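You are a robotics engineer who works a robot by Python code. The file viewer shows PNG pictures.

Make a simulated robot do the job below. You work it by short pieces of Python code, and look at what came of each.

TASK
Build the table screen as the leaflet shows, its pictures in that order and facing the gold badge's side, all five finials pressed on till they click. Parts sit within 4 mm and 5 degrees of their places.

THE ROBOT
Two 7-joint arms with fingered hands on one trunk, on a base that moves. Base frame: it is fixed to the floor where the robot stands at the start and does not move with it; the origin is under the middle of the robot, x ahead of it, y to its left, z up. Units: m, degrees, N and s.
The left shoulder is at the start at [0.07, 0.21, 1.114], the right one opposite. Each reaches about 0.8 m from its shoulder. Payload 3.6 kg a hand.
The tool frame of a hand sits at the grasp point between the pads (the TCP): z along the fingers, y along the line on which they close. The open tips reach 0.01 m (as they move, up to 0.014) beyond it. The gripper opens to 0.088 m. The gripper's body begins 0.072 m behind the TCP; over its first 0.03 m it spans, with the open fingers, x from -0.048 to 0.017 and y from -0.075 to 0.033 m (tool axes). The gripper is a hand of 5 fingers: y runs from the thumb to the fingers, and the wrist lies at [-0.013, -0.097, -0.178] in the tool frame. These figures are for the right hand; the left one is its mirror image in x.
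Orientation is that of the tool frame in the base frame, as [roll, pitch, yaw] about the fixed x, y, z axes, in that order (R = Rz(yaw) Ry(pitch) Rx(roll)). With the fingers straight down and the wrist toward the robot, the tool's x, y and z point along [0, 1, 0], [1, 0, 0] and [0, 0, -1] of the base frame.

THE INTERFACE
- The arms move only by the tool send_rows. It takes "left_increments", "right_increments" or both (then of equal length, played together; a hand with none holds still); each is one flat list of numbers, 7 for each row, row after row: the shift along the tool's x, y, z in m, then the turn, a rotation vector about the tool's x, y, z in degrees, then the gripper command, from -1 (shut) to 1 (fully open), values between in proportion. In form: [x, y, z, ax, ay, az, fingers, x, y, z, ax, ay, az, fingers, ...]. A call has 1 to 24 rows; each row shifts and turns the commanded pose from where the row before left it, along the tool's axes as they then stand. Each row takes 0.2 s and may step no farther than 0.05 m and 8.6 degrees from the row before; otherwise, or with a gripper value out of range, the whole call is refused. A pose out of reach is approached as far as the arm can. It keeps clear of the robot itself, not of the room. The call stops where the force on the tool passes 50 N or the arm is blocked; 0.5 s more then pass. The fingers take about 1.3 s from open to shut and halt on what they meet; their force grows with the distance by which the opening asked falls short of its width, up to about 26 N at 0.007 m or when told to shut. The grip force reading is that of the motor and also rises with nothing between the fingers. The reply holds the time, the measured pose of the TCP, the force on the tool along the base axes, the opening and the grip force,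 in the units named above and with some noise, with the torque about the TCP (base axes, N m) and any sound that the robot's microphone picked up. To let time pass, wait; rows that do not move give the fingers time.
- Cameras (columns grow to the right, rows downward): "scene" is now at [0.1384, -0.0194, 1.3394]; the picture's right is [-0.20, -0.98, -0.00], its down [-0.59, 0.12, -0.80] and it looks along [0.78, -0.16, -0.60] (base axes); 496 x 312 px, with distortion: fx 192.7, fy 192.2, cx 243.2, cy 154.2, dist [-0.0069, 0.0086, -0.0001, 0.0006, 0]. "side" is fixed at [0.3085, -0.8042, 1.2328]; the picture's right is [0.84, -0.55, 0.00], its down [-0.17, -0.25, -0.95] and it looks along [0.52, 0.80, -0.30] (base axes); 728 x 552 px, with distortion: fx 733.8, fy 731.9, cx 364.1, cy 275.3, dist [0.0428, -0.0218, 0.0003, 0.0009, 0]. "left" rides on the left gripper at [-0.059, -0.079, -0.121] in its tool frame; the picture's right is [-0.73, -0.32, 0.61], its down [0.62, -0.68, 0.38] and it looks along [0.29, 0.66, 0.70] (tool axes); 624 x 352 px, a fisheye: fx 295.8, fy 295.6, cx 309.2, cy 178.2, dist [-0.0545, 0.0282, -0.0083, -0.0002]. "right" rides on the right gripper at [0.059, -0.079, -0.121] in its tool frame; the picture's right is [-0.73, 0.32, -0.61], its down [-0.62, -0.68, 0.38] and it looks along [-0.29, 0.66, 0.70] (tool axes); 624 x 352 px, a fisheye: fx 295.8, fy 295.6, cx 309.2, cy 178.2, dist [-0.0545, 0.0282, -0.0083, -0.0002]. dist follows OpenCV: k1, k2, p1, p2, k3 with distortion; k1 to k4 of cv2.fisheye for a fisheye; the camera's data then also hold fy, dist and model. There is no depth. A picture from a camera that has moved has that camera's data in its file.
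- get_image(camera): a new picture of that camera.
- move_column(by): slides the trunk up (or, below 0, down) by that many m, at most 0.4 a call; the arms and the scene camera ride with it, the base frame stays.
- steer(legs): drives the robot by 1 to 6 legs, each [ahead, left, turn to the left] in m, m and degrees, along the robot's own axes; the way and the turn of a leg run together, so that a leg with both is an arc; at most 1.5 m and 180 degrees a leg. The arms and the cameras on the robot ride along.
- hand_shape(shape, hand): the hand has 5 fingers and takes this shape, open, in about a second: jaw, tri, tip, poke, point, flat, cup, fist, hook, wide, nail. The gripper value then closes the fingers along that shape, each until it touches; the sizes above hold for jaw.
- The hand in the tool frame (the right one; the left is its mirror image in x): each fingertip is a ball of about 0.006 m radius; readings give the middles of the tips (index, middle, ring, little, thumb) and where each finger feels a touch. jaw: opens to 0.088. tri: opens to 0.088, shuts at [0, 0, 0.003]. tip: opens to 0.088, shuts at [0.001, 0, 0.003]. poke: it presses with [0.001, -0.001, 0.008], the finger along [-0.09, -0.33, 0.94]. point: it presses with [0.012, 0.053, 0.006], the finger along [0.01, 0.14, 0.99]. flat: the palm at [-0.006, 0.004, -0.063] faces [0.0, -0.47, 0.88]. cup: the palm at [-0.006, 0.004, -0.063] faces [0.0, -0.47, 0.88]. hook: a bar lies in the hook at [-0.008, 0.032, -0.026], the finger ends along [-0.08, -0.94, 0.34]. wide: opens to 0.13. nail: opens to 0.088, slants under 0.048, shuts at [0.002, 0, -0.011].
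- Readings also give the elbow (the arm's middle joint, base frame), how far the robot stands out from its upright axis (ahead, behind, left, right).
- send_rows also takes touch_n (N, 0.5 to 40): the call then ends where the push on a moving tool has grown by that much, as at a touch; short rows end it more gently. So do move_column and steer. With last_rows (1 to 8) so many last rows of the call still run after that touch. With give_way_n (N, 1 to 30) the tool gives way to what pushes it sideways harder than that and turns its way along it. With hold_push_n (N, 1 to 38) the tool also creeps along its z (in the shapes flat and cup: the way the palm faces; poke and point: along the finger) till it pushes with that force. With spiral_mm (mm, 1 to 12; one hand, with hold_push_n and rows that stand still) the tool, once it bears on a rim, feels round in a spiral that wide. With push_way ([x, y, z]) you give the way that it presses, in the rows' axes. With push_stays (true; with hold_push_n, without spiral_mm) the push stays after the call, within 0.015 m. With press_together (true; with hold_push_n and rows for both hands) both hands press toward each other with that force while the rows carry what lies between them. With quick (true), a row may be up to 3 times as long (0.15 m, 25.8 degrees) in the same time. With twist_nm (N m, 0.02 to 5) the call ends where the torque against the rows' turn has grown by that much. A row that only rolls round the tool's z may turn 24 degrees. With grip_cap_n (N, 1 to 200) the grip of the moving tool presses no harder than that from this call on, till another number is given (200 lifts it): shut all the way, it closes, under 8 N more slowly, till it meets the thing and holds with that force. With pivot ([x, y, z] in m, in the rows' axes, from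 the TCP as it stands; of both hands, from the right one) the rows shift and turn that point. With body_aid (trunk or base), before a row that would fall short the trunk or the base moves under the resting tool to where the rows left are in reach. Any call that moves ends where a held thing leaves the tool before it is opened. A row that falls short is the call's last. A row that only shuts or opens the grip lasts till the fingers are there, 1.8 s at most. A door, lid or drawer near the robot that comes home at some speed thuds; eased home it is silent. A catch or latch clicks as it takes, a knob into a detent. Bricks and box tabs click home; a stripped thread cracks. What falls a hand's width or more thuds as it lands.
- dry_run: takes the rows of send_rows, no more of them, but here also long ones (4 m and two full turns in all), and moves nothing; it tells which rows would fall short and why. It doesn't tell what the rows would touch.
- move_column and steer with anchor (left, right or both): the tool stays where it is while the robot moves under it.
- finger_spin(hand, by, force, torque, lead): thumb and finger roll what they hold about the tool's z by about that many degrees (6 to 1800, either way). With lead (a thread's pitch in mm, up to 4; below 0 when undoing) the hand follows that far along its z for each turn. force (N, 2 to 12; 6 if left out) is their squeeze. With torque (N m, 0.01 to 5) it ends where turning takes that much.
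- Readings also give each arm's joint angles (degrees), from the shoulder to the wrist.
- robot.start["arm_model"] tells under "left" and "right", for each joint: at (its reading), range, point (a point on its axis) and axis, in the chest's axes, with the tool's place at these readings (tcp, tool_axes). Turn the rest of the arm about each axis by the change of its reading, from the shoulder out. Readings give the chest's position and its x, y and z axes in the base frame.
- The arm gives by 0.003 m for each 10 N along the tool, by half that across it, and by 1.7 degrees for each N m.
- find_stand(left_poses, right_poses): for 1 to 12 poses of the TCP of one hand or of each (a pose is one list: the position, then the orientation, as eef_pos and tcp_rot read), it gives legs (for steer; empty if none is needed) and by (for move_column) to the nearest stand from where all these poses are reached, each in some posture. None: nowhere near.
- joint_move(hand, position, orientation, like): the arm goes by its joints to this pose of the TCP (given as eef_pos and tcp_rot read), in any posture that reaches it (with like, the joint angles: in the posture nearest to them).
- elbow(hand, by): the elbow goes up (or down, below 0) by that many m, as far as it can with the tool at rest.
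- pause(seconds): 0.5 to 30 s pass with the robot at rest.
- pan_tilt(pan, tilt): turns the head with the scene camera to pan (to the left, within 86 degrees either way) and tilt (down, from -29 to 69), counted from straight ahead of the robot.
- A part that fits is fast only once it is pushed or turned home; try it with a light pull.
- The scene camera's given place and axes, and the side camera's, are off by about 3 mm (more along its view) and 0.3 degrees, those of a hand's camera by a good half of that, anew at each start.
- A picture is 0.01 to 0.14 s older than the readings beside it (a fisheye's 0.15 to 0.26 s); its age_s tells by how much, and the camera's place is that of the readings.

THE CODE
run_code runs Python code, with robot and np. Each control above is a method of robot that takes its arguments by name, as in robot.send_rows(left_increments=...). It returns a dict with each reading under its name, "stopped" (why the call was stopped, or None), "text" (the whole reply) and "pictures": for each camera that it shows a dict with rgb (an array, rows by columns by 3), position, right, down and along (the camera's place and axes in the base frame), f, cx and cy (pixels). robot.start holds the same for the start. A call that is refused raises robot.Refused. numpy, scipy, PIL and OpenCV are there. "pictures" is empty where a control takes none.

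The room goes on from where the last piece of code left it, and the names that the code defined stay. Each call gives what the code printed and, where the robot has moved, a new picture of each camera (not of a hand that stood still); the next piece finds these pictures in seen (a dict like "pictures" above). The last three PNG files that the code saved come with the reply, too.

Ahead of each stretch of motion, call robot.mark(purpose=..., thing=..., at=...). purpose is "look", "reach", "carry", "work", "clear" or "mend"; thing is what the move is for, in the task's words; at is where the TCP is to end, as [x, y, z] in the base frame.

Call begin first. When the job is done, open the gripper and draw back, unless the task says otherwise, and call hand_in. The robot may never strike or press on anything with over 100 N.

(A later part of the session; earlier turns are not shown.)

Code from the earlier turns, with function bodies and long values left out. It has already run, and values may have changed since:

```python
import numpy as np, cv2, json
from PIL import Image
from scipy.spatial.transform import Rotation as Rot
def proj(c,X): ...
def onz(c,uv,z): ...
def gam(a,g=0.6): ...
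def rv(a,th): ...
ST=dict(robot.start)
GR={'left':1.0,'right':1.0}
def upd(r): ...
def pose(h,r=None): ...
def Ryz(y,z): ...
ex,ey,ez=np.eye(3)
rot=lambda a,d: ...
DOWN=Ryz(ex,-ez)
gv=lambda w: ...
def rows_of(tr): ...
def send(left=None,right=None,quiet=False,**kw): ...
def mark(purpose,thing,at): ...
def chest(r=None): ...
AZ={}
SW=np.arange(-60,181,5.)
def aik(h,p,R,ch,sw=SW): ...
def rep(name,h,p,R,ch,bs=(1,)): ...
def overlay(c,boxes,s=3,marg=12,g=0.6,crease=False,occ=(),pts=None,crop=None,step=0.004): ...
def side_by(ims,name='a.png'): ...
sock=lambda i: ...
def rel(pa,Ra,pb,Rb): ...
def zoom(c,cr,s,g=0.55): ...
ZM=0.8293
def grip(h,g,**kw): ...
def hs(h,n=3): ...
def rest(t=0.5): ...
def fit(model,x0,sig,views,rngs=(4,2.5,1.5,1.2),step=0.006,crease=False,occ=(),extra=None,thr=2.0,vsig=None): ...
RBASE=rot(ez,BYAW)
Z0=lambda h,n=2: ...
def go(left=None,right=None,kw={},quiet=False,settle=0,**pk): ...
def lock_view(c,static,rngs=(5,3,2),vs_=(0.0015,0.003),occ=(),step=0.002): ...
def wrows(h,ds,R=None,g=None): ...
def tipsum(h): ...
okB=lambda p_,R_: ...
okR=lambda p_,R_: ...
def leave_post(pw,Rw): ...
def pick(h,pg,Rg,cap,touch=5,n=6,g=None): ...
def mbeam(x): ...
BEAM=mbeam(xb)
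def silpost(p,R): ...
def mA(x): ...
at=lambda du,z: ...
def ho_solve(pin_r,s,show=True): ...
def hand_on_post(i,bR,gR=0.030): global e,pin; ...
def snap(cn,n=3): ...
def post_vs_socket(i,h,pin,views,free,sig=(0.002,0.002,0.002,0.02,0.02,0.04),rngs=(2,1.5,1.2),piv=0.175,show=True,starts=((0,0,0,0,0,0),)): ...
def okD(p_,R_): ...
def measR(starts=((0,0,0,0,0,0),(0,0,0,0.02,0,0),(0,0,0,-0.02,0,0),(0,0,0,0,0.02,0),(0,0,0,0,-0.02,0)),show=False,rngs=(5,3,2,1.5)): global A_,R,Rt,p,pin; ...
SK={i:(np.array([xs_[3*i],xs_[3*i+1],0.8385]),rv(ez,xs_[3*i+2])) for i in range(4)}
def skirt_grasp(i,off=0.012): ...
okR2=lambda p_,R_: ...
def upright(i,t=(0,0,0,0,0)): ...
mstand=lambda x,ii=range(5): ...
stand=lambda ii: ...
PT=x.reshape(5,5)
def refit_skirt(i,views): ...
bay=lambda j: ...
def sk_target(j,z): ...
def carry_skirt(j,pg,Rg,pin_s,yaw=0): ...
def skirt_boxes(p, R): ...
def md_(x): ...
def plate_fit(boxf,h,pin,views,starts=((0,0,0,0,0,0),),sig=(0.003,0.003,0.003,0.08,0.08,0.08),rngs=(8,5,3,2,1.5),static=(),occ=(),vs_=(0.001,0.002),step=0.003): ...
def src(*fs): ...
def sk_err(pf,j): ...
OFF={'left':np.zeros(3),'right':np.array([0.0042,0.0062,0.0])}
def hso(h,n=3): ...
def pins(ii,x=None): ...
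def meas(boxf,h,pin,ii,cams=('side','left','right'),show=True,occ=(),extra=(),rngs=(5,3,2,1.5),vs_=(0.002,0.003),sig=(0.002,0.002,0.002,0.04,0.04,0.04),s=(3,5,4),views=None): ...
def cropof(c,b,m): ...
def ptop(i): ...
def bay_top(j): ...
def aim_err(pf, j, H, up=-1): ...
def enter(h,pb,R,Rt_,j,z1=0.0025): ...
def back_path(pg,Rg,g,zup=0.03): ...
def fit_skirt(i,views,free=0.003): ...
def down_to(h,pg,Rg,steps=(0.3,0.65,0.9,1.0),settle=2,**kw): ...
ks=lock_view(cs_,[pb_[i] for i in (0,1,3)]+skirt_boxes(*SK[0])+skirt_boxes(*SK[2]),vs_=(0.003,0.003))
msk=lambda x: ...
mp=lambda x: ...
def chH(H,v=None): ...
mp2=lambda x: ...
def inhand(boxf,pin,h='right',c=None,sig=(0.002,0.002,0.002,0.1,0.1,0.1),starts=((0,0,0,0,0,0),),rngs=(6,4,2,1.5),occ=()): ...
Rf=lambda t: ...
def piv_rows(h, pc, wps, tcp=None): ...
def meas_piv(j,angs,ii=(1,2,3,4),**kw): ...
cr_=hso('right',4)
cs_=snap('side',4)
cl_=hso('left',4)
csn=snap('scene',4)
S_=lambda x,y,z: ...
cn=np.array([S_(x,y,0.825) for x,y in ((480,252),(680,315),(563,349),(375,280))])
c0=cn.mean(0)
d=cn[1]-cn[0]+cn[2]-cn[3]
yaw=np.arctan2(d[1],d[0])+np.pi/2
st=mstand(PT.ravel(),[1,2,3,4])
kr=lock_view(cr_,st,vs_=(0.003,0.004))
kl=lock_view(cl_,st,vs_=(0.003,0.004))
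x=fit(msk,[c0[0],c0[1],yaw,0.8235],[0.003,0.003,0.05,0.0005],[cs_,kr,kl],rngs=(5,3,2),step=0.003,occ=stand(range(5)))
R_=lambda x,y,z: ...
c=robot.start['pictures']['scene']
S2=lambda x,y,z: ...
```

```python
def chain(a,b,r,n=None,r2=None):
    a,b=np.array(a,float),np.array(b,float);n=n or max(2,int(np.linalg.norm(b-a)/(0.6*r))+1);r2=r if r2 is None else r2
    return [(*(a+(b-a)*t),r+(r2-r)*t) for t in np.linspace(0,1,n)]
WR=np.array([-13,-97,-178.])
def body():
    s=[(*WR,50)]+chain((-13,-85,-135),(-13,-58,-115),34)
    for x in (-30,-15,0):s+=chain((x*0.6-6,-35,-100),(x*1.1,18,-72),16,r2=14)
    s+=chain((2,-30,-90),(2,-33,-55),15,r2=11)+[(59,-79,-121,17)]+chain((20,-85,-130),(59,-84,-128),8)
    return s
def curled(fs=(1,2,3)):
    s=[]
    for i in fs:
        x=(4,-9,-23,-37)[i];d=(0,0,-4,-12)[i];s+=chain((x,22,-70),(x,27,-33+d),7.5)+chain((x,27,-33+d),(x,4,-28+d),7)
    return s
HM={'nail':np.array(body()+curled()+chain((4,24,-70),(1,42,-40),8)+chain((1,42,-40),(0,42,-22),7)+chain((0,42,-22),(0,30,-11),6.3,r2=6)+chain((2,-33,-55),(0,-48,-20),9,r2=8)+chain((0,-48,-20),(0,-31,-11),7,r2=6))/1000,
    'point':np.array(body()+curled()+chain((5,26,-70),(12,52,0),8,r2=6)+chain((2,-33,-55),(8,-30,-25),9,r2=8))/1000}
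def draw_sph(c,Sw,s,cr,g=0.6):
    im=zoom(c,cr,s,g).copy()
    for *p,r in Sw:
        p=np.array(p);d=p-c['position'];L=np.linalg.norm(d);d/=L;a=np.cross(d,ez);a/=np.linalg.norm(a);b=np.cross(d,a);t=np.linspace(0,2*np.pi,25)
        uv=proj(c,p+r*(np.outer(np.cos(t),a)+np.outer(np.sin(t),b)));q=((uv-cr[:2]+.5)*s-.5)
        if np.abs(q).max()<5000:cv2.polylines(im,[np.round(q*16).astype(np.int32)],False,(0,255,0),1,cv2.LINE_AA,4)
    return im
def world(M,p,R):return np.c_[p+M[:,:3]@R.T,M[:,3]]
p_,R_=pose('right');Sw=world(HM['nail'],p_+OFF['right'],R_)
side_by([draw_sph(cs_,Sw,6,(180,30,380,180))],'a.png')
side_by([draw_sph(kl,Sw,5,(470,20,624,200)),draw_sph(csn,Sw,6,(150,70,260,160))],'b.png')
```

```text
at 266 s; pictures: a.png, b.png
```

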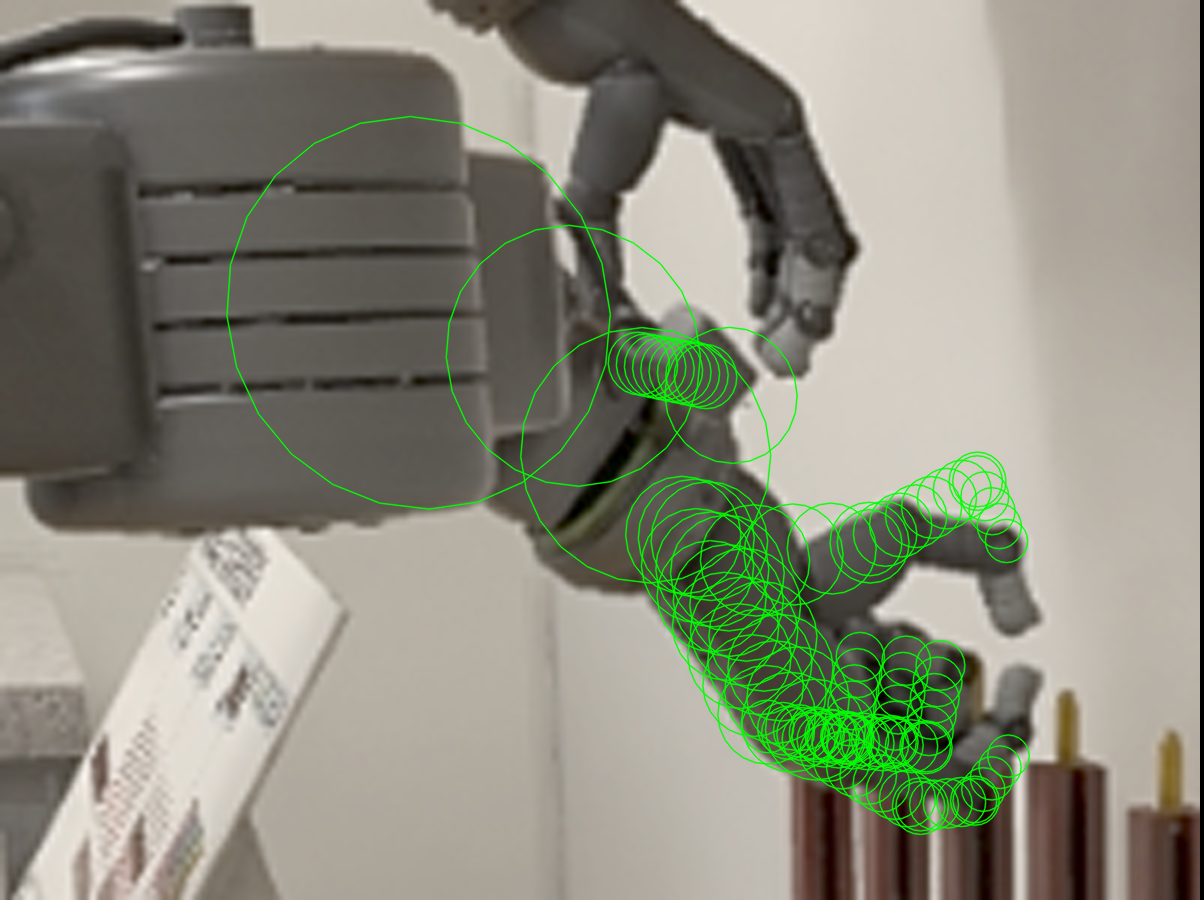

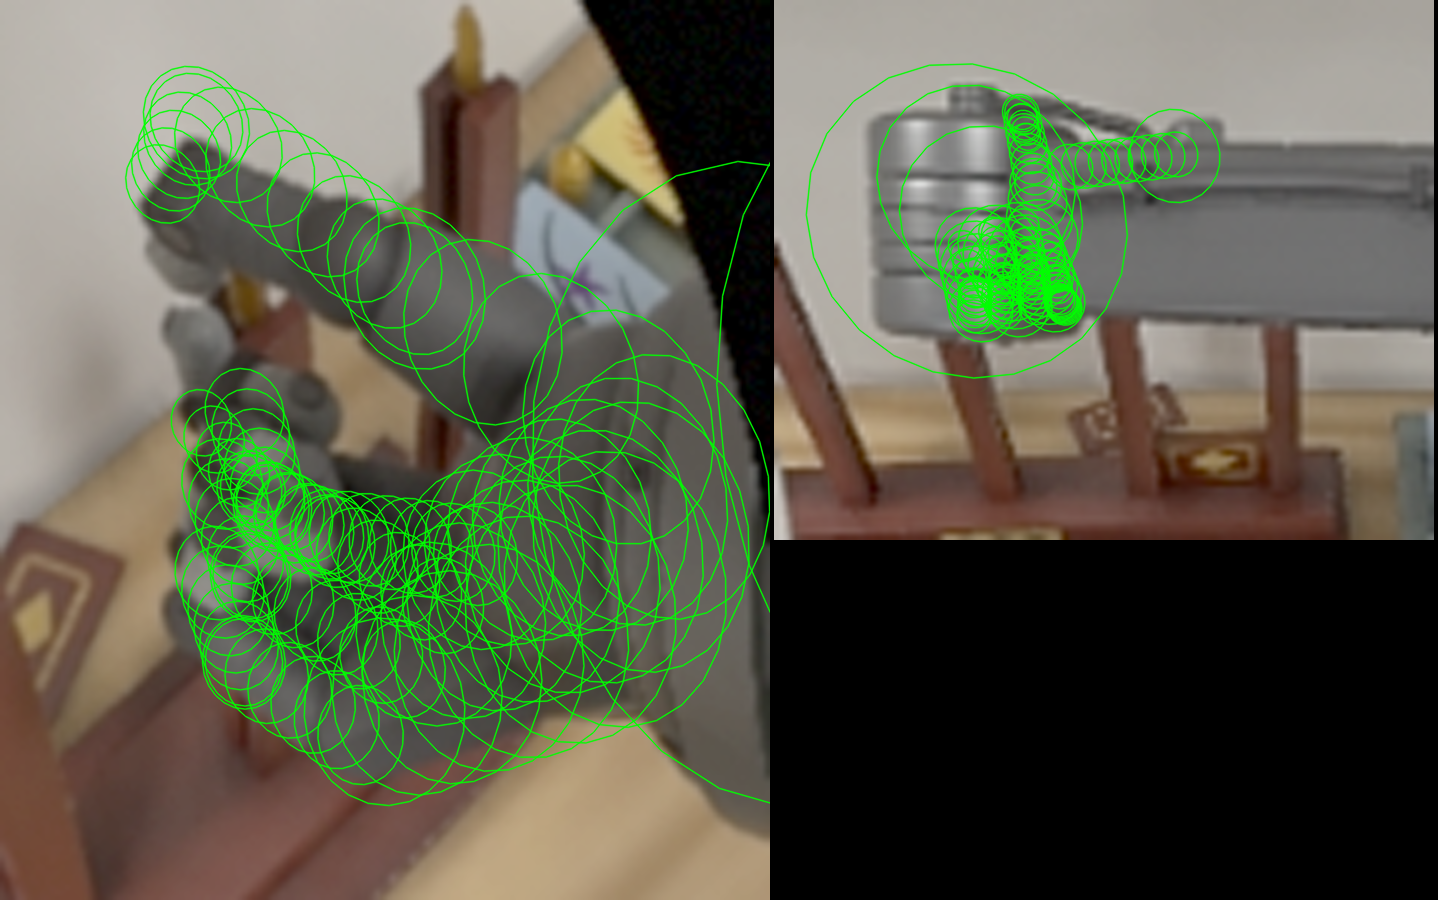

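```python
def body():
    s=[(*WR,44)]+chain((-13,-85,-158),(-13,-58,-120),31)
    for x in (-30,-15,0):s+=chain((x*0.6-6,-35,-100),(x*1.1,18,-72),16,r2=14)
    s+=chain((2,-30,-90),(2,-33,-55),15,r2=11)+[(61,-82,-123,16)]+chain((20,-85,-130),(59,-84,-128),8)
    return s
HM={'nail':np.array(body()+curled()+chain((4,24,-70),(1,42,-40),8)+chain((1,42,-40),(0,42,-22),7)+chain((2,-33,-55),(0,-48,-20),9,r2=8))/1000,
    'point':np.array(body()+curled()+chain((5,26,-70),(10.5,46,-15),8,r2=6.5)+chain((2,-33,-55),(8,-30,-25),9,r2=8))/1000}
I3=np.eye(3)
def bx(lo,hi):lo,hi=np.array(lo,float),np.array(hi,float);return ((lo+hi)/2,I3,(hi-lo)/2)
lf=np.array([0.68-0.527,0,1.085-0.822]);lfl=np.linalg.norm(lf);lf/=lfl
OBS={'table':bx((0.497,-0.2,0.79),(0.995,1.4,0.822)),'wall':bx((1.002,-2,0),(1.3,3,3)),'mat':bx((0.52,-0.08,0.82),(0.96,0.373,ZM)),'pics':bx((0.806,-0.058,0.83),(0.95,0.3485,0.84)),
 'beam':BEAM[0][:3],'plate':BEAM[1][:3],'fin5':bx((0.931,0.246,0.83),(0.949,0.264,0.858)),'shelf':bx((0.775,-0.1,1.384),(1.01,1.3,1.42)),'brk':bx((0.80,0.10,1.352),(1.01,0.14,1.39)),
 'leaflet':(np.array([0.6035,0.835,0.9535]),np.stack([lf,ey,np.cross(lf,ey)],1),np.array([lfl/2,0.209,0.004])),'strut':bx((0.62,0.626,0.82),(0.70,1.044,1.0))}
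for i in range(5):
    OBS['post%d'%i]=(sock(i)+[0,0,0.095],RBASE,np.array([0.009,0.01,0.095]));OBS['pin%d'%i]=(sock(i)+[0,0,0.202],RBASE,np.array([0.003,0.003,0.012]))
def clear(Sw,obs=None,skip=()):
    obs=obs or OBS;best=(9,None,None)
    for k,(c,R,h_) in obs.items():
        if k in skip:continue
        q=abs((Sw[:,:3]-c)@R)-h_;d=np.linalg.norm(np.maximum(q,0),axis=1)+np.minimum(q.max(1),0)-Sw[:,3];i=d.argmin()
        if d[i]<best[0]:best=(d[i],k,i)
    return best
def chS(v,hd,H,u=0.236):
    R=rot(ez,hd);return np.array([u,v,H])+R@[0.0035,0.001,0],R
def arm_sph(h,p,R,ch,sw=None,b=1):
    o=aik(h,p,R,ch)
    if o is None:return None
    Q,El,M,L,W=o;i=M[b].argmax() if sw is None else abs(SW-sw).argmin();S=ch[0]+ch[1]@AZ[h]['P'][1]
    return np.array(chain(W,El[i],0.036,r2=0.045)+[(*El[i],0.062)]+chain(El[i],S,0.055)),M[b,i],L,Q[b,i],SW[i]
TIPP=np.array([0.012,0.053,0.0005])
rng=np.random.default_rng(0);Rs_=Rot.random(40000,random_state=1).as_matrix();Rs_=Rs_[(Rs_[:,2,2]<-0.35)]
tips=[np.array([0.968,0.548,0.831]),np.array([0.95,0.48,0.831]),np.array([0.949,0.40,0.831])];res=[]
for R in Rs_:
    W=tips[0]+R@(WR/1000-TIPP)
    if W[0]>0.955 or W[1]>0.47:continue
    d=clear(world(HM['point'],tips[0]-R@TIPP,R))
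    if d[0]>0.0:res.append((d[0],d[1],R,W))
res.sort(key=lambda r:-r[0]);print(len(res))
for d,k,R,W in res[:25]:print('%.1f'%(d*1000),k,'y',R[:,1].round(2),'z',R[:,2].round(2),'W',W.round(3),[round(clear(world(HM['point'],t-R@TIPP,R))[0]*1000) for t in tips[1:]])
```

```text
109
15.4 wall y [ 0.64 -0.3  -0.71] z [-0.46  0.59 -0.66] W [0.938 0.468 1.049] [10, 17]
14.3 wall y [ 0.85  0.21 -0.48] z [-0.51  0.57 -0.65] W [0.927 0.395 1.004] [5, -3]
13.9 wall y [ 0.77  0.03 -0.64] z [-0.51  0.63 -0.59] W [0.933 0.412 1.019] [6, 2]
13.6 table y [ 0.87  0.24 -0.43] z [-0.48  0.56 -0.67] W [0.922 0.392 1.   ] [3, -4]
13.2 wall y [ 0.62 -0.12 -0.77] z [-0.47  0.73 -0.49] W [0.944 0.418 1.025] [7, 6]
13.1 table y [ 0.63 -0.01 -0.78] z [-0.46  0.8  -0.38] W [0.94  0.392 1.004] [0, -3]
13.1 wall y [ 0.83  0.16 -0.54] z [-0.52  0.59 -0.62] W [0.932 0.398 1.008] [7, -2]
12.8 table y [ 0.88  0.27 -0.4 ] z [-0.48  0.55 -0.68] W [0.921 0.389 0.997] [2, -5]
12.7 table y [-0.28  0.96  0.02] z [ 0.77  0.23 -0.59] W [0.885 0.366 0.954] [6, 1]
12.3 table y [-0.22  0.97  0.1 ] z [ 0.74  0.23 -0.63] W [0.885 0.363 0.949] [3, -6]
12.0 wall y [ 0.63 -0.22 -0.74] z [-0.49  0.63 -0.6 ] W [0.946 0.449 1.042] [15, 16]
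11.8 table y [ 0.86  0.19 -0.48] z [-0.48  0.62 -0.62] W [0.921 0.39  0.998] [4, -6]
11.2 wall y [-0.22  0.97  0.09] z [ 0.7   0.22 -0.68] W [0.893 0.365 0.958] [12, -3]
11.1 post4 y [-0.39  0.9  -0.18] z [ 0.81  0.24 -0.53] W [0.892 0.378 0.974] [13, 13]
11.0 post4 y [ 0.74 -0.16 -0.66] z [-0.49  0.54 -0.68] W [0.934 0.455 1.043] [12, 16]
10.9 post4 y [ 0.78 -0.09 -0.61] z [-0.51  0.46 -0.72] W [0.933 0.457 1.044] [13, 16]
10.9 post4 y [-0.36  0.93 -0.12] z [ 0.82  0.25 -0.51] W [0.885 0.371 0.961] [10, 12]
10.5 wall y [ 0.77  0.1  -0.63] z [-0.55  0.62 -0.56] W [0.942 0.402 1.013] [10, -1]
10.4 mat y [-0.37  0.93  0.  ] z [ 0.78  0.31 -0.54] W [0.896 0.358 0.948] [0, 0]
10.2 wall y [ 0.82  0.19 -0.54] z [-0.55  0.51 -0.66] W [0.94  0.408 1.017] [9, 2]
10.1 wall y [-0.42  0.89 -0.15] z [ 0.82  0.31 -0.49] W [0.896 0.368 0.962] [11, 12]
9.1 table y [ 0.69  0.02 -0.72] z [-0.42  0.83 -0.38] W [0.924 0.384 0.992] [-5, -9]
8.9 post4 y [ 0.63 -0.15 -0.77] z [-0.4   0.78 -0.48] W [0.928 0.415 1.02 ] [2, 4]
8.6 wall y [ 0.82  0.18 -0.55] z [-0.57  0.41 -0.71] W [0.944 0.425 1.029] [10, 8]
8.4 table y [ 0.83  0.33 -0.45] z [-0.56  0.57 -0.6 ] W [0.942 0.377 0.99 ] [8, -8]
at 266 s; pictures: none, as the robot has not moved
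```

```python
from scipy.optimize import minimize
R00=Ryz(np.array([-0.36,0.93,-0.12]),np.array([0.8,0.24,-0.54]))
def drag_score(R,ch,verbose=False):
    s=9
    for t in tips:
        p=t-R@TIPP;d=clear(world(HM['point'],p,R));a=arm_sph('right',p,R,ch)
        if a is None:return -1
        da=clear(a[0]);s=min(s,d[0],da[0],(0.585-a[2])*0.5+0.005,(a[1]-5)*0.002)
        if verbose:print('  hand %.1f %s arm %.1f %s m %.0f L %.3f sw %d'%(d[0]*1000,d[1],da[0]*1000,da[1],a[1],a[2],a[4]),a[3].round())
    return s
for v,hd,H in ((0.412,0,1.0),(0.5,0,1.0),(0.412,15,1.1),(0.412,25,1.18),(0.412,35,1.18),(0.412,25,1.1)):
    ch=chS(v,hd,H);f=lambda x:-drag_score(Rot.from_rotvec(x).as_matrix()@R00,ch)
    o=min((minimize(f,x0,method='Nelder-Mead',options=dict(initial_simplex=np.r_[[x0],x0+0.12*np.eye(3)],maxfev=120)) for x0 in (np.zeros(3),np.array([0,-0.1,0]))),key=lambda o:o.fun)
    R=Rot.from_rotvec(o.x).as_matrix()@R00;print((v,hd,H),'%.1f'%(-o.fun*1000),R[:,1].round(2),R[:,2].round(2));drag_score(R,ch,True)
print('nail')
for h in ('right','left'):
  for lean in (0,10,15,20,25,30):
    R=rot(ez,2.9)@rot(ex,lean)@DOWN;p=np.array([0.9485,0.401,0.828])-R@[0,0,-0.011];M=HM['nail']*([-1,1,1,1] if h=='left' else 1);Sw=world(M,p,R)
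    print(h,lean,[(k,round(clear(Sw,{k:OBS[k]})[0]*1000)) for k in ('wall','post4','pics','mat','beam','plate','table')])
```

```text
(0.412, 0, 1.0) 2.1 [-0.27  0.96 -0.04] [ 0.83  0.21 -0.51]
  hand 2.1 post4 arm 27.8 post4 m 22 L 0.591 sw 90 [  85.   -1.  -91.   32.  132.  -30. -122.]
  hand 2.1 pics arm 74.0 pics m 40 L 0.558 sw 90 [  85.   17.  -91.   55.  124.  -27. -113.]
  hand 2.1 pics arm 61.9 mat m 46 L 0.548 sw 80 [  79.   27.  -79.   60.  118.  -35. -117.]
(0.5, 0, 1.0) 7.5 [-0.32  0.94 -0.08] [ 0.83  0.23 -0.51]
  hand 7.5 post4 arm 28.6 post4 m 35 L 0.580 sw 80 [  82.   12.  -80.   41.  123.  -39. -126.]
  hand 7.6 pics arm 66.6 mat m 41 L 0.557 sw 80 [  80.   26.  -79.   55.  122.  -40. -124.]
  hand 7.5 pics arm 67.3 mat m 35 L 0.560 sw 80 [  80.   33.  -77.   54.  129.  -46. -133.]
(0.412, 15, 1.1) 13.2 [-0.36  0.93 -0.12] [ 0.8   0.23 -0.56]
  hand 13.2 post4 arm 25.9 post4 m 46 L 0.569 sw 80 [  72.   23.  -79.   49.  112.  -30. -117.]
  hand 13.2 table arm 92.1 wall m 50 L 0.538 sw 80 [  68.   37.  -76.   64.  108.  -31. -114.]
  hand 13.2 table arm 90.7 fin5 m 46 L 0.531 sw 80 [  64.   46.  -70.   67.  115.  -35. -125.]
(0.412, 25, 1.18) 14.1 [-0.35  0.93 -0.13] [ 0.76  0.2  -0.61]
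  hand 14.1 table arm 22.0 post4 m 50 L 0.563 sw 75 [  59.   34.  -67.   52.  104.  -29. -116.]
  hand 14.1 table arm 85.9 wall m 53 L 0.535 sw 80 [  54.   47.  -66.   65.  106.  -28. -117.]
  hand 14.1 table arm 86.9 wall m 44 L 0.531 sw 75 [  42.   53.  -49.   67.  109.  -37. -127.]
(0.412, 35, 1.18) 14.1 [-0.35  0.93 -0.13] [ 0.76  0.2  -0.61]
  hand 14.1 table arm 22.0 post4 m 58 L 0.534 sw 85 [  54.   52.  -68.   66.  105.  -23. -110.]
  hand 14.1 table arm 85.9 wall m 56 L 0.509 sw 85 [  40.   62.  -54.   75.  107.  -25. -114.]
  hand 14.1 table arm 86.9 wall m 45 L 0.510 sw 80 [  19.   64.  -27.   75.  112.  -34. -127.]
(0.412, 25, 1.1) 14.1 [-0.35  0.93 -0.13] [ 0.76  0.2  -0.61]
  hand 14.1 table arm 22.0 post4 m 54 L 0.540 sw 90 [  75.   42.  -87.   63.  109.  -27. -103.]
  hand 14.1 table arm 85.9 wall m 54 L 0.510 sw 90 [  71.   54.  -83.   75.  109.  -27. -105.]
  hand 14.1 table arm 86.9 wall m 46 L 0.506 sw 85 [  58.   62.  -66.   76.  113.  -35. -116.]
nail
right 0 [('wall', 4), ('post4', -13), ('pics', 17), ('mat', 13), ('beam', 10), ('plate', 4), ('table', 7)]
right 10 [('wall', 3), ('post4', -19), ('pics', 9), ('mat', 9), ('beam', 12), ('plate', 5), ('table', 7)]
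right 15 [('wall', 3), ('post4', -8), ('pics', 5), ('mat', 6), ('beam', 13), ('plate', 6), ('table', 7)]
right 20 [('wall', 3), ('post4', 3), ('pics', 3), ('mat', 4), ('beam', 13), ('plate', 6), ('table', 6)]
right 25 [('wall', 3), ('post4', 14), ('pics', 1), ('mat', 1), ('beam', 14), ('plate', 7), ('table', 6)]
right 30 [('wall', 3), ('post4', 25), ('pics', 1), ('mat', -2), ('beam', 15), ('plate', 7), ('table', 6)]
left 0 [('wall', 4), ('post4', -17), ('pics', 42), ('mat', 19), ('beam', 10), ('plate', 4), ('table', 7)]
left 10 [('wall', 3), ('post4', 11), ('pics', 38), ('mat', 17), ('beam', 12), ('plate', 5), ('table', 7)]
left 15 [('wall', 3), ('post4', 23), ('pics', 36), ('mat', 16), ('beam', 13), ('plate', 6), ('table', 7)]
left 20 [('wall', 3), ('post4', 33), ('pics', 33), ('mat', 16), ('beam', 13), ('plate', 6), ('table', 6)]
left 25 [('wall', 3), ('post4', 42), ('pics', 30), ('mat', 14), ('beam', 14), ('plate', 7), ('table', 6)]
left 30 [('wall', 3), ('post4', 42), ('pics', 26), ('mat', 13), ('beam', 15), ('plate', 7), ('table', 6)]
at 266 s; pictures: none, as the robot has not moved
```

```python
p0,R0=pose('right')
mark('clear','skirt',p0+[-0.05,-0.01,0.005])
r=go(right=[(p0+[-0.05,-0.015,0.005],R0,gv(0.06),0.6)],quiet=True,kw=dict(grip_cap_n=6))
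r=upd(robot.hand_shape(shape='tri',hand='right'));GR['right']=1.0
pg,Rg=skirt_grasp(0,0.012);pg[2]=0.8390
p0,R0=pose('right')
r_=Rot.from_matrix(R0@Rg.T).as_rotvec();ax=r_/np.linalg.norm(r_);th=np.linalg.norm(r_)
if ax[0]>0:ax,th=-ax,2*np.pi-th
print(ax,np.degrees(th))
g=gv(0.076)
wp=[(p0+[-0.02,-0.10,0.0],rv(ax,th*0.92)@Rg,g),(np.array([0.75,0.25,1.02]),rv(ax,th*0.5)@Rg,g),(pg+[0.01,0.01,0.075],Rg,g),(pg+[0,0,0.04],Rg,g,0.5)]
for w in wp: rep('w','right',w[0],w[1],chest())
mark('reach','skirt',pg)
r=go(right=wp,settle=2);tipsum('right')
cr_=hs('right',3);cs_=snap('side',6)
cand=fit_skirt(0,[cr_]);print(cand[0])
pr_,Rr_=pose('right');tw=pr_+np.array(ST['right_fingertips'])@Rr_.T
uv=proj(cs_,pr_[None])[0].astype(int)
side_by([overlay(cr_,skirt_boxes(*cand),s=3,marg=50,pts=tw[[0,1,4]]),overlay(cs_,[],s=8,pts=np.r_[tw[[0,1,4]],tw[[4]]+[0,0,0.03],tw[[1]]+[0,0,0.03]],crop=(uv[0]-60,uv[1]-85,uv[0]+60,uv[1]+25))],'a.png')
```

```text
[-0.7068 -0.0772  0.7032] 188.6933365977388
w L0.38 |- sw 105..165 b135 m21 q125 7 -126 113 50 -59 -50
w L0.31 |- sw 105..135 b125 m13 q124 34 -133 129 43 -66 19
w L0.34 |- sw 55..155 b85 m20 q13 78 -24 123 49 -59 45
w L0.34 |- sw 50..160 b80 m22 q-4 71 -10 122 44 -59 40
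t=276.2 stop=None
 r p=[0.6855 0.0673 0.8784] y=[ 1.     0.005 -0.002] z=[-0.002  0.002 -1.   ] F=[-0.1  0.1  0.6] w=0.0785 gf=0  el=[ 0.36 -0.1   1.17] q=94 84 -120 122 42 -44 60
 {'right_mean force': [0.2, 0.14, 0.2]}
276.2 idx [ 7.2 41.1  5.3] mid [-7.1 43.7  3. ] th [ -0.5 -43.6   3.1] w 78.5 gf 0.0
skirt 0 [0.8 1.5 1.6 1.4] [(71, 0.12)]
[0.6858 0.0577 0.8399]
at 276 s; pictures: scene, right, side, a.png
```

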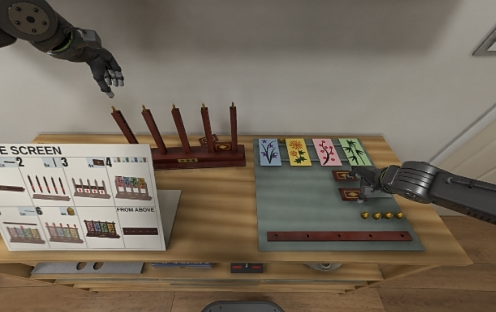

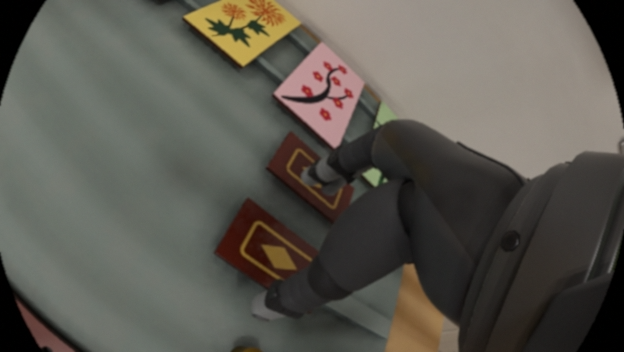

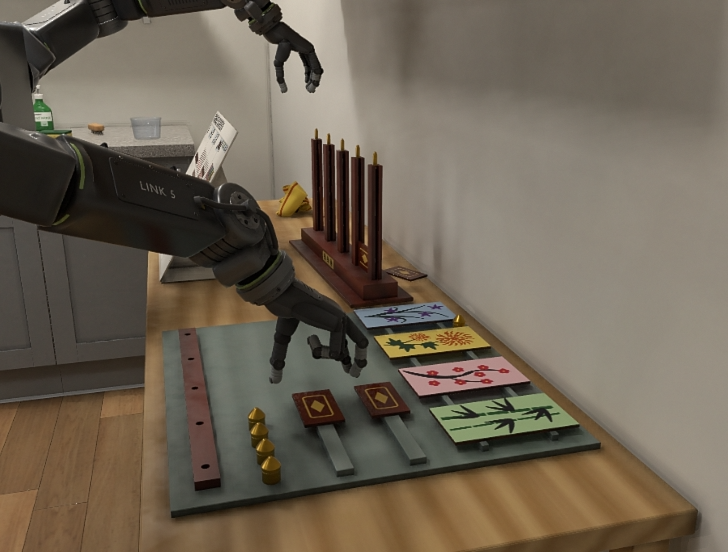

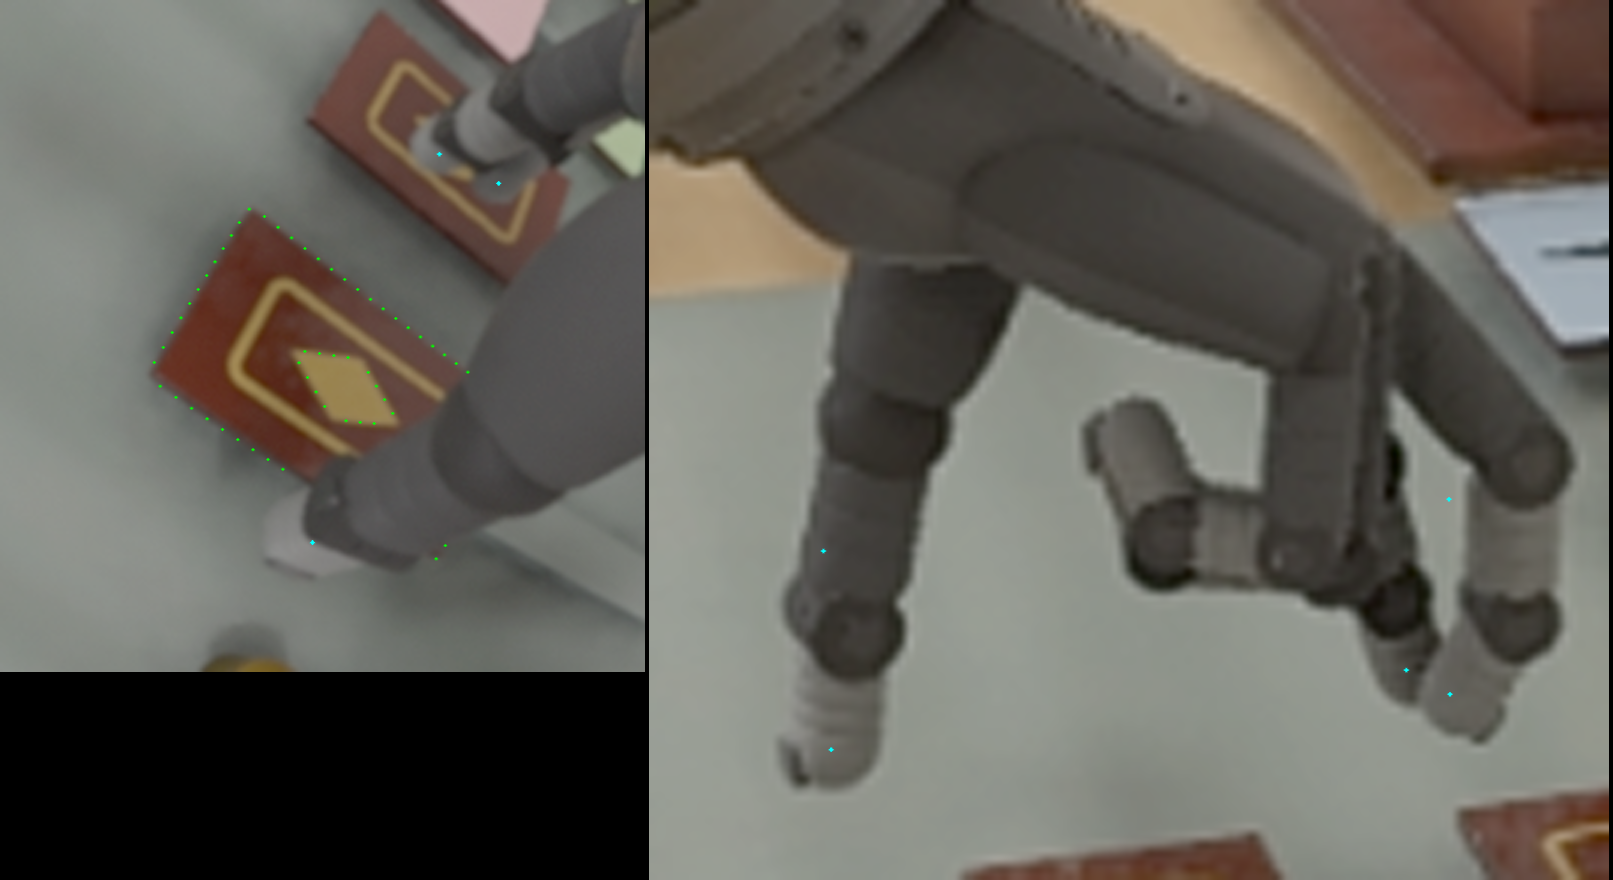

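```python
SK[0]=cand
def deep_grasp(cand,off,pitch=2.0,zin=0.0012):
    p_,R_=cand;Rg=R_@rot(ey,-pitch)@DOWN
    return p_-Rg@np.array([-off,0,zin]),Rg
pg,Rg=deep_grasp(cand,0.012);print(pg,Rg[:,1])
p0,R0=pose('right');g=gv(0.053)
rows=rows_of([(p0,R0,GR['right']),(pg+[0,0,0.028],Rg,g),(pg+[0,0,0.018],Rg,g),(pg+[0,0,0.010],Rg,g),(pg+[0,0,0.004],Rg,g),(pg+[0,0,0.001],Rg,g)])
r=send(right=rows+[[0,0,0,0,0,0,g]]*2);tipsum('right')
cr_=hs('right',3);cand=fit_skirt(0,[cr_]);pin0=rel(*pose('right'),*cand);print(pin0[0]*1000,Rot.from_matrix(pin0[1]@DOWN).as_rotvec(degrees=True))
pr_,Rr_=pose('right');tw=pr_+np.array(ST['right_fingertips'])@Rr_.T;print('tips over plate mid',((tw-cand[0])[[0,1,4]]*1000).round(1))
cs_=snap('side',3)
side_by([overlay(cr_,skirt_boxes(*cand),s=3,marg=50,pts=tw[[0,1,4]]),overlay(cs_,skirt_boxes(*cand),s=6,marg=30,pts=tw[[0,1,4]])],'a.png')
```

```text
[0.6858 0.0697 0.8411] [ 0.9994 -0.0008  0.0349]
t=277.9 stop=None
 r p=[0.6873 0.07   0.8426] y=[ 0.999 -0.007  0.033] z=[ 0.033  0.002 -0.999] F=[-0.4 -1.8  0.6] w=0.0547 gf=0  el=[ 0.38 -0.09  1.16] q=88 81 -120 119 29 -40 72
 {'right_mean force': [-0.05, -0.08, 0.08]}
277.9 idx [ 6.7 32.2  3.4] mid [-8.4 32.4  3.1] th [  0.  -33.2   3.2] w 54.7 gf 0.0
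skirt 0 [-0.  -1.  -3.7 -0.3] [(48, 0.13)]
[-13.3473  -1.5118   2.8657] [ 1.9001 -0.0976 -0.1438]
tips over plate mid [[ 33.9  19.8   0.6]
 [ 33.9   4.7   0.9]
 [-31.6  13.6  -1.4]]
at 278 s; pictures: scene, right, side, a.png
```

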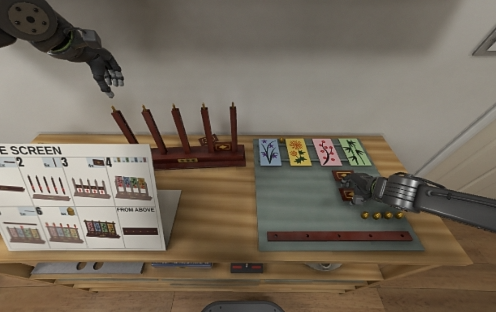

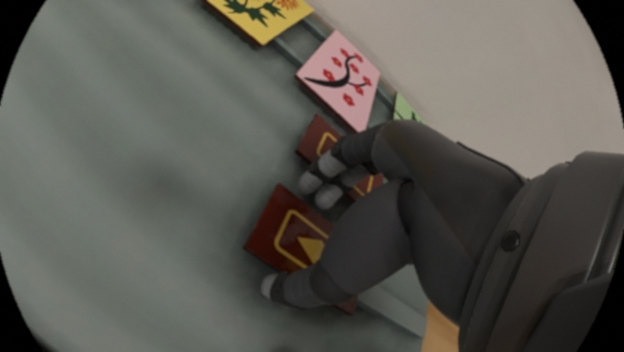

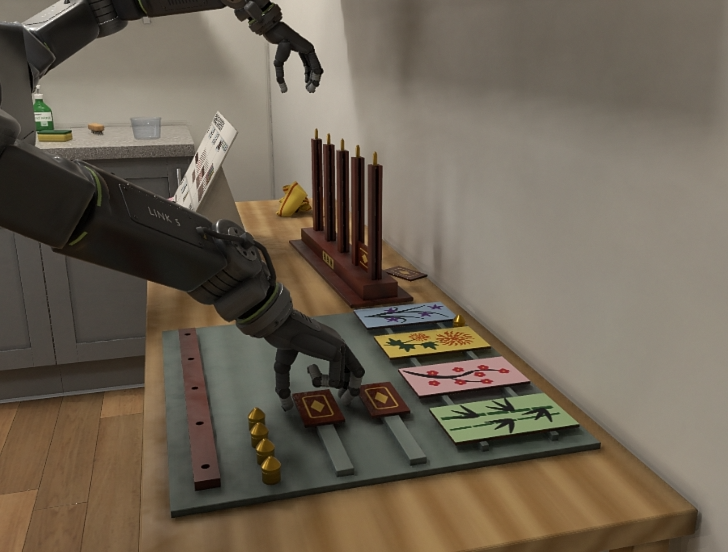

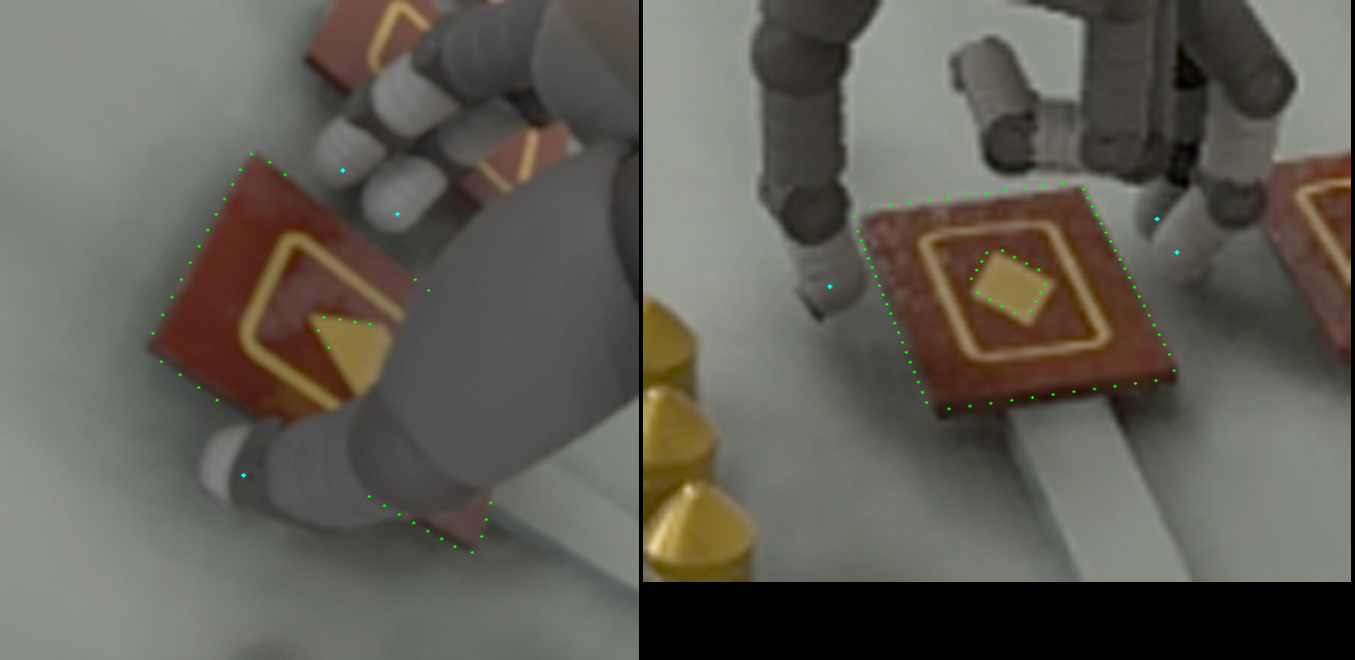

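```python
SK[0]=cand
r=send(right=wrows('right',[[-0.0012,0,-0.0014]])+Z0('right',2),quiet=True)
cr_=hs('right',3);cand=fit_skirt(0,[cr_]);pin0=rel(*pose('right'),*cand);pr_,Rr_=pose('right');tw=pr_+np.array(ST['right_fingertips'])@Rr_.T;dz=(tw-cand[0])[[0,1,4],2]*1000;print('tips over plate mid',((tw-cand[0])[[0,1,4]]*1000).round(1))
def shift_px(c0,c1,box):
    a,b=[cv2.cvtColor(c['rgb'].astype(np.float32),cv2.COLOR_RGB2GRAY)[box[1]:box[3],box[0]:box[2]] for c in (c0,c1)]
    W=np.eye(2,3,dtype=np.float32)
    try:cv2.findTransformECC(a,b,W,cv2.MOTION_TRANSLATION,(3,50,1e-5),None,3)
    except Exception as e:return None
    return W[:,2].round(2)
if dz[:2].mean()<0.3:
    r=grip('right',-1,grip_cap_n=4);tipsum('right')
    mark('carry','skirt',pr_+[0,0,0.007])
    r=send(right=wrows('right',[[0,0,0.004],[0,0,0.003]])+Z0('right',2));tipsum('right')
    pf,pn1=inhand(skirt_boxes,pin0,starts=((0,0,0,0,0,0),(0,0,0.004,0,0.15,0),(0,0,0.004,0,-0.15,0)));c1=inhand.c
    rest(1.0);tipsum('right')
    pf,pn2=inhand(skirt_boxes,pn1);cs_=snap('side',3);print(shift_px(c1,inhand.c,(275,215,310,250)))
    side_by([overlay(inhand.c,skirt_boxes(*pf),s=4,marg=40),zoom(cs_,(265,345,375,440),7,0.7)],'a.png')
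```

```text
skirt 0 [-0.6  0.6  2.5 -0.7] [(46, 0.14)]
tips over plate mid [[ 33.1  19.7  -1.3]
 [ 33.2   4.6  -1. ]
 [-32.3  13.3  -3.2]]
t=279.8 stop=None
 r p=[0.6859 0.0704 0.84  ] y=[ 1.    -0.005  0.03 ] z=[ 0.03 -0.   -1.  ] F=[ 0.  -0.1 -1. ] w=0.0411 gf=4 xx--x el=[ 0.38 -0.1   1.16] q=87 81 -121 119 29 -40 72
 {'right_mean force': [-0.22, -0.19, -0.08]}
279.8 idx [ 7.1 24.7  3.5] mid [-8.6 24.8  2.9] th [ -0.2 -29.2   2.3] w 41.1 gf 3.9
t=280.8 stop=None
 r p=[0.686  0.0693 0.8463] y=[ 1.    -0.005  0.03 ] z=[ 0.03 -0.   -1.  ] F=[0.6 0.6 0.9] w=0.0407 gf=4 xx--x el=[ 0.38 -0.1   1.16] q=88 82 -120 120 30 -40 71
 {'right_mean force': [-0.24, 0.26, -0.16]}
280.8 idx [ 7.1 24.7  3.5] mid [-8.6 24.8  2.9] th [ -0.2 -29.2   2.3] w 40.7 gf 3.7
score 27 [(44, 0.14)] in hand moved [-0.1 -0.4  0.7] [-1.2  2.5  0.8] sd [0.4 0.3 0.6] [0.6 0.8 0.3]
   in hand [-13.3  -1.1   1.7] [-1.2  2.5  0.8]
281.8 idx [ 7.1 24.7  3.5] mid [-8.6 24.8  2.9] th [ -0.2 -29.2   2.3] w 40.7 gf 3.9
score 27 [(44, 0.09)] in hand moved [ 0.1  0.1 -0.5] [ 0.9  0.  -0.1] sd [0.4 0.3 0.6] [0.6 0.8 0.3]
   in hand [-13.2  -1.1   1.2] [ 0.9  0.  -0.1]
[ 0.6  -0.39]
at 282 s; pictures: scene, right, side, a.png
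```

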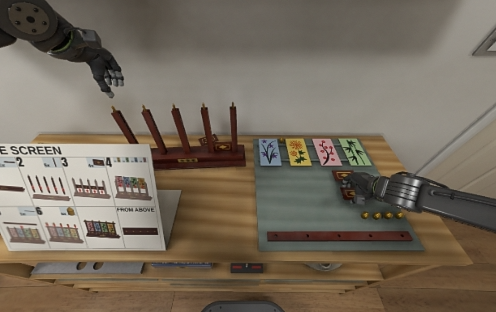

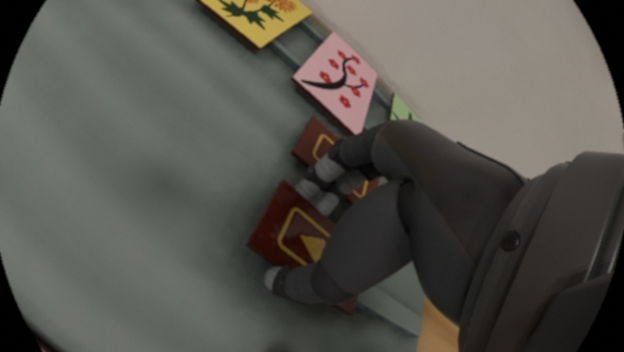

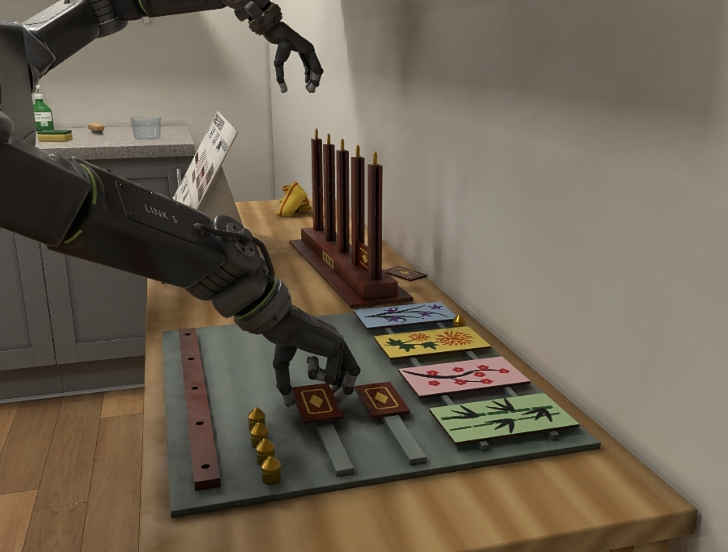

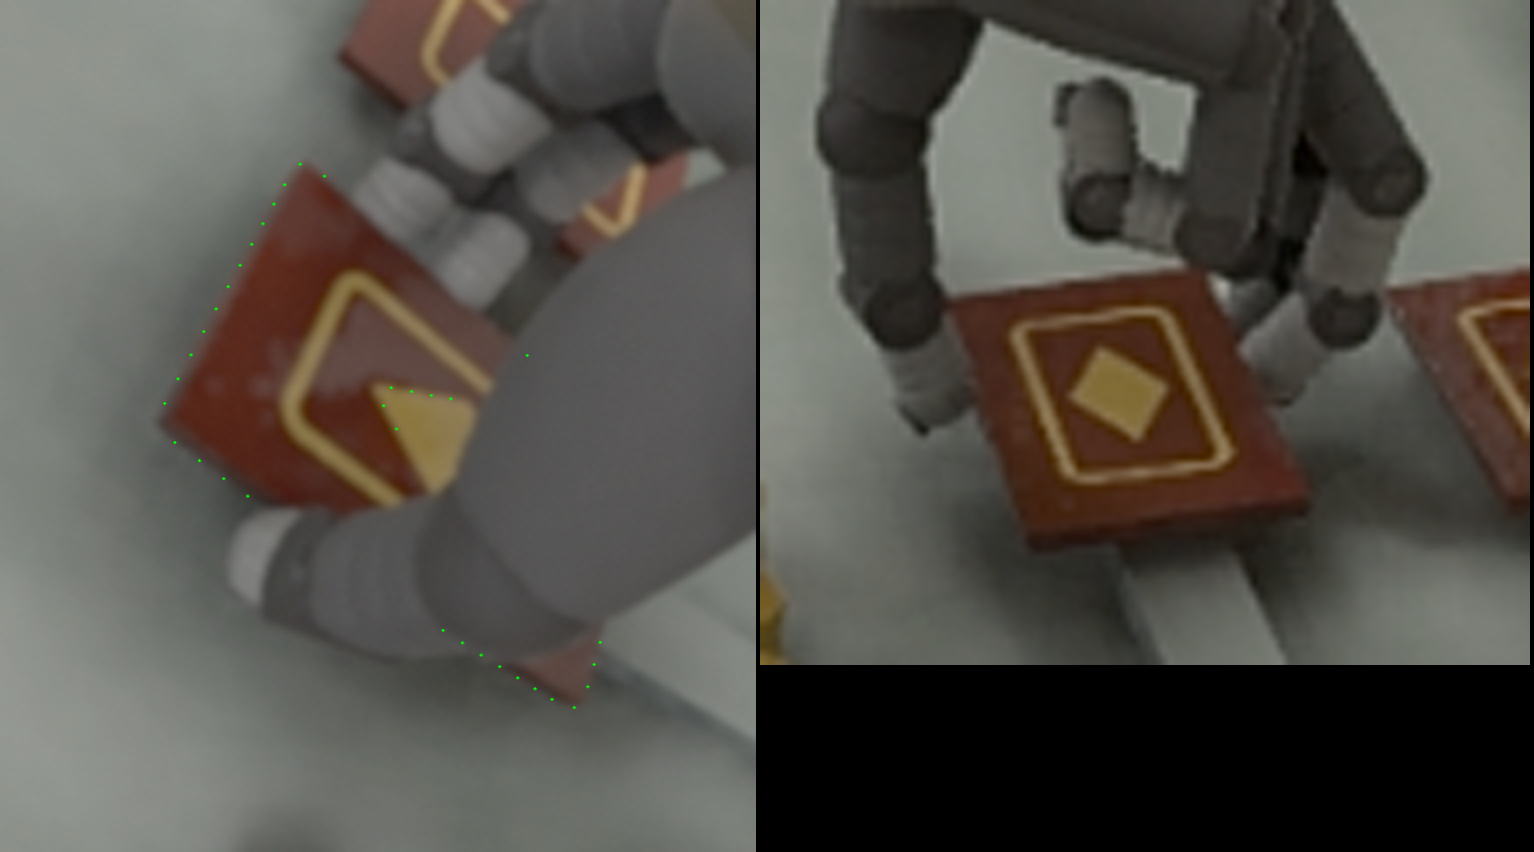

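```python
pn=pn2;c1=inhand.c;ims=[]
r=send(right=Z0('right',4),grip_cap_n=7,quiet=True);tipsum('right')
for k in range(3):
    pf,pn=inhand(skirt_boxes,pn,starts=((0,0,0,0,0,0),(0,0,0.003,0,0.1,0),(0,0,0.003,0,-0.1,0),(0,0,0.006,0,0.2,0),(0,0,0.006,0,-0.2,0)),sig=(0.003,0.003,0.004,0.2,0.2,0.1));cs_=snap('side',2)
    print(Rot.from_matrix(pn[1]@DOWN).as_rotvec(degrees=True).round(1))
    ims.append(np.vstack([cv2.resize(overlay(inhand.c,skirt_boxes(*pf),s=3,crop=(220,150,400,330)),(500,500)),cv2.resize(zoom(cs_,(265,345,375,440),5,0.7),(500,432))]))
    if k<2:
        r=rest(0.7);tipsum('right')
        if r['stopped']:break
side_by(ims,'a.png')
```

```text
t=283.1 stop=stopped in row 4 (right hand): the held thing left the tool; the commanded pose is now the measured one
 r p=[0.6862 0.0704 0.8482] y=[ 0.999 -0.005  0.031] z=[ 0.031 -0.    -1.   ] F=[ 1.5 -0.8  3. ] w=0.0200 gf=0 xx--- el=[ 0.38 -0.1   1.16] q=88 82 -120 120 30 -40 71
 {'right_mean force': [0.05, 0.05, -0.04], 'stopped in row 4 (right hand)': 'the held thing left the tool; the commanded pose is now the measured one'}
283.1 idx [ 8.5 15.   4.4] mid [-7.  17.2  3.3] th [  0.1 -17.2   2.5] w 20.0 gf 0.1
score 9 [(27, 0.43)] in hand moved [ 4.1  0.7 -3.4] [-1.7 -0.8  1.1] sd [1.3 0.6 1.4] [2.  2.2 1. ]
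   in hand [-9.1 -0.3 -2.2] [-1.7 -0.8  1.1]
[-0.3  1.8  1.5]
284.4 idx [7.5 2.9 3.7] mid [-6.8  2.8  3.6] th [ 0.6 -5.   1.6] w 0.0 gf 6.8
score 20 [(33, 0.22)] in hand moved [ 1.2  1.8 -8. ] [  4.7 -13.1   5.9] sd [1.9 0.8 2.8] [1.  2.1 0.4]
   in hand [ -7.9   1.4 -10.2] [  4.7 -13.1   5.9]
[  4.1 -11.3   7.5]
285.1 idx [7.4 2.1 3.2] mid [-8.2  0.2  2.8] th [ 0.6 -5.   1.6] w 0.0 gf 6.3
score 21 [(36, 0.17)] in hand moved [-0.  -1.  -1.3] [-1.2 -3.  -0.3] sd [1.2 0.1 1.5] [1.  1.5 0.5]
   in hand [ -7.9   0.5 -11.5] [-1.2 -3.  -0.3]
[  2.7 -14.3   7.4]
at 285 s; pictures: scene, right, side, a.png
```

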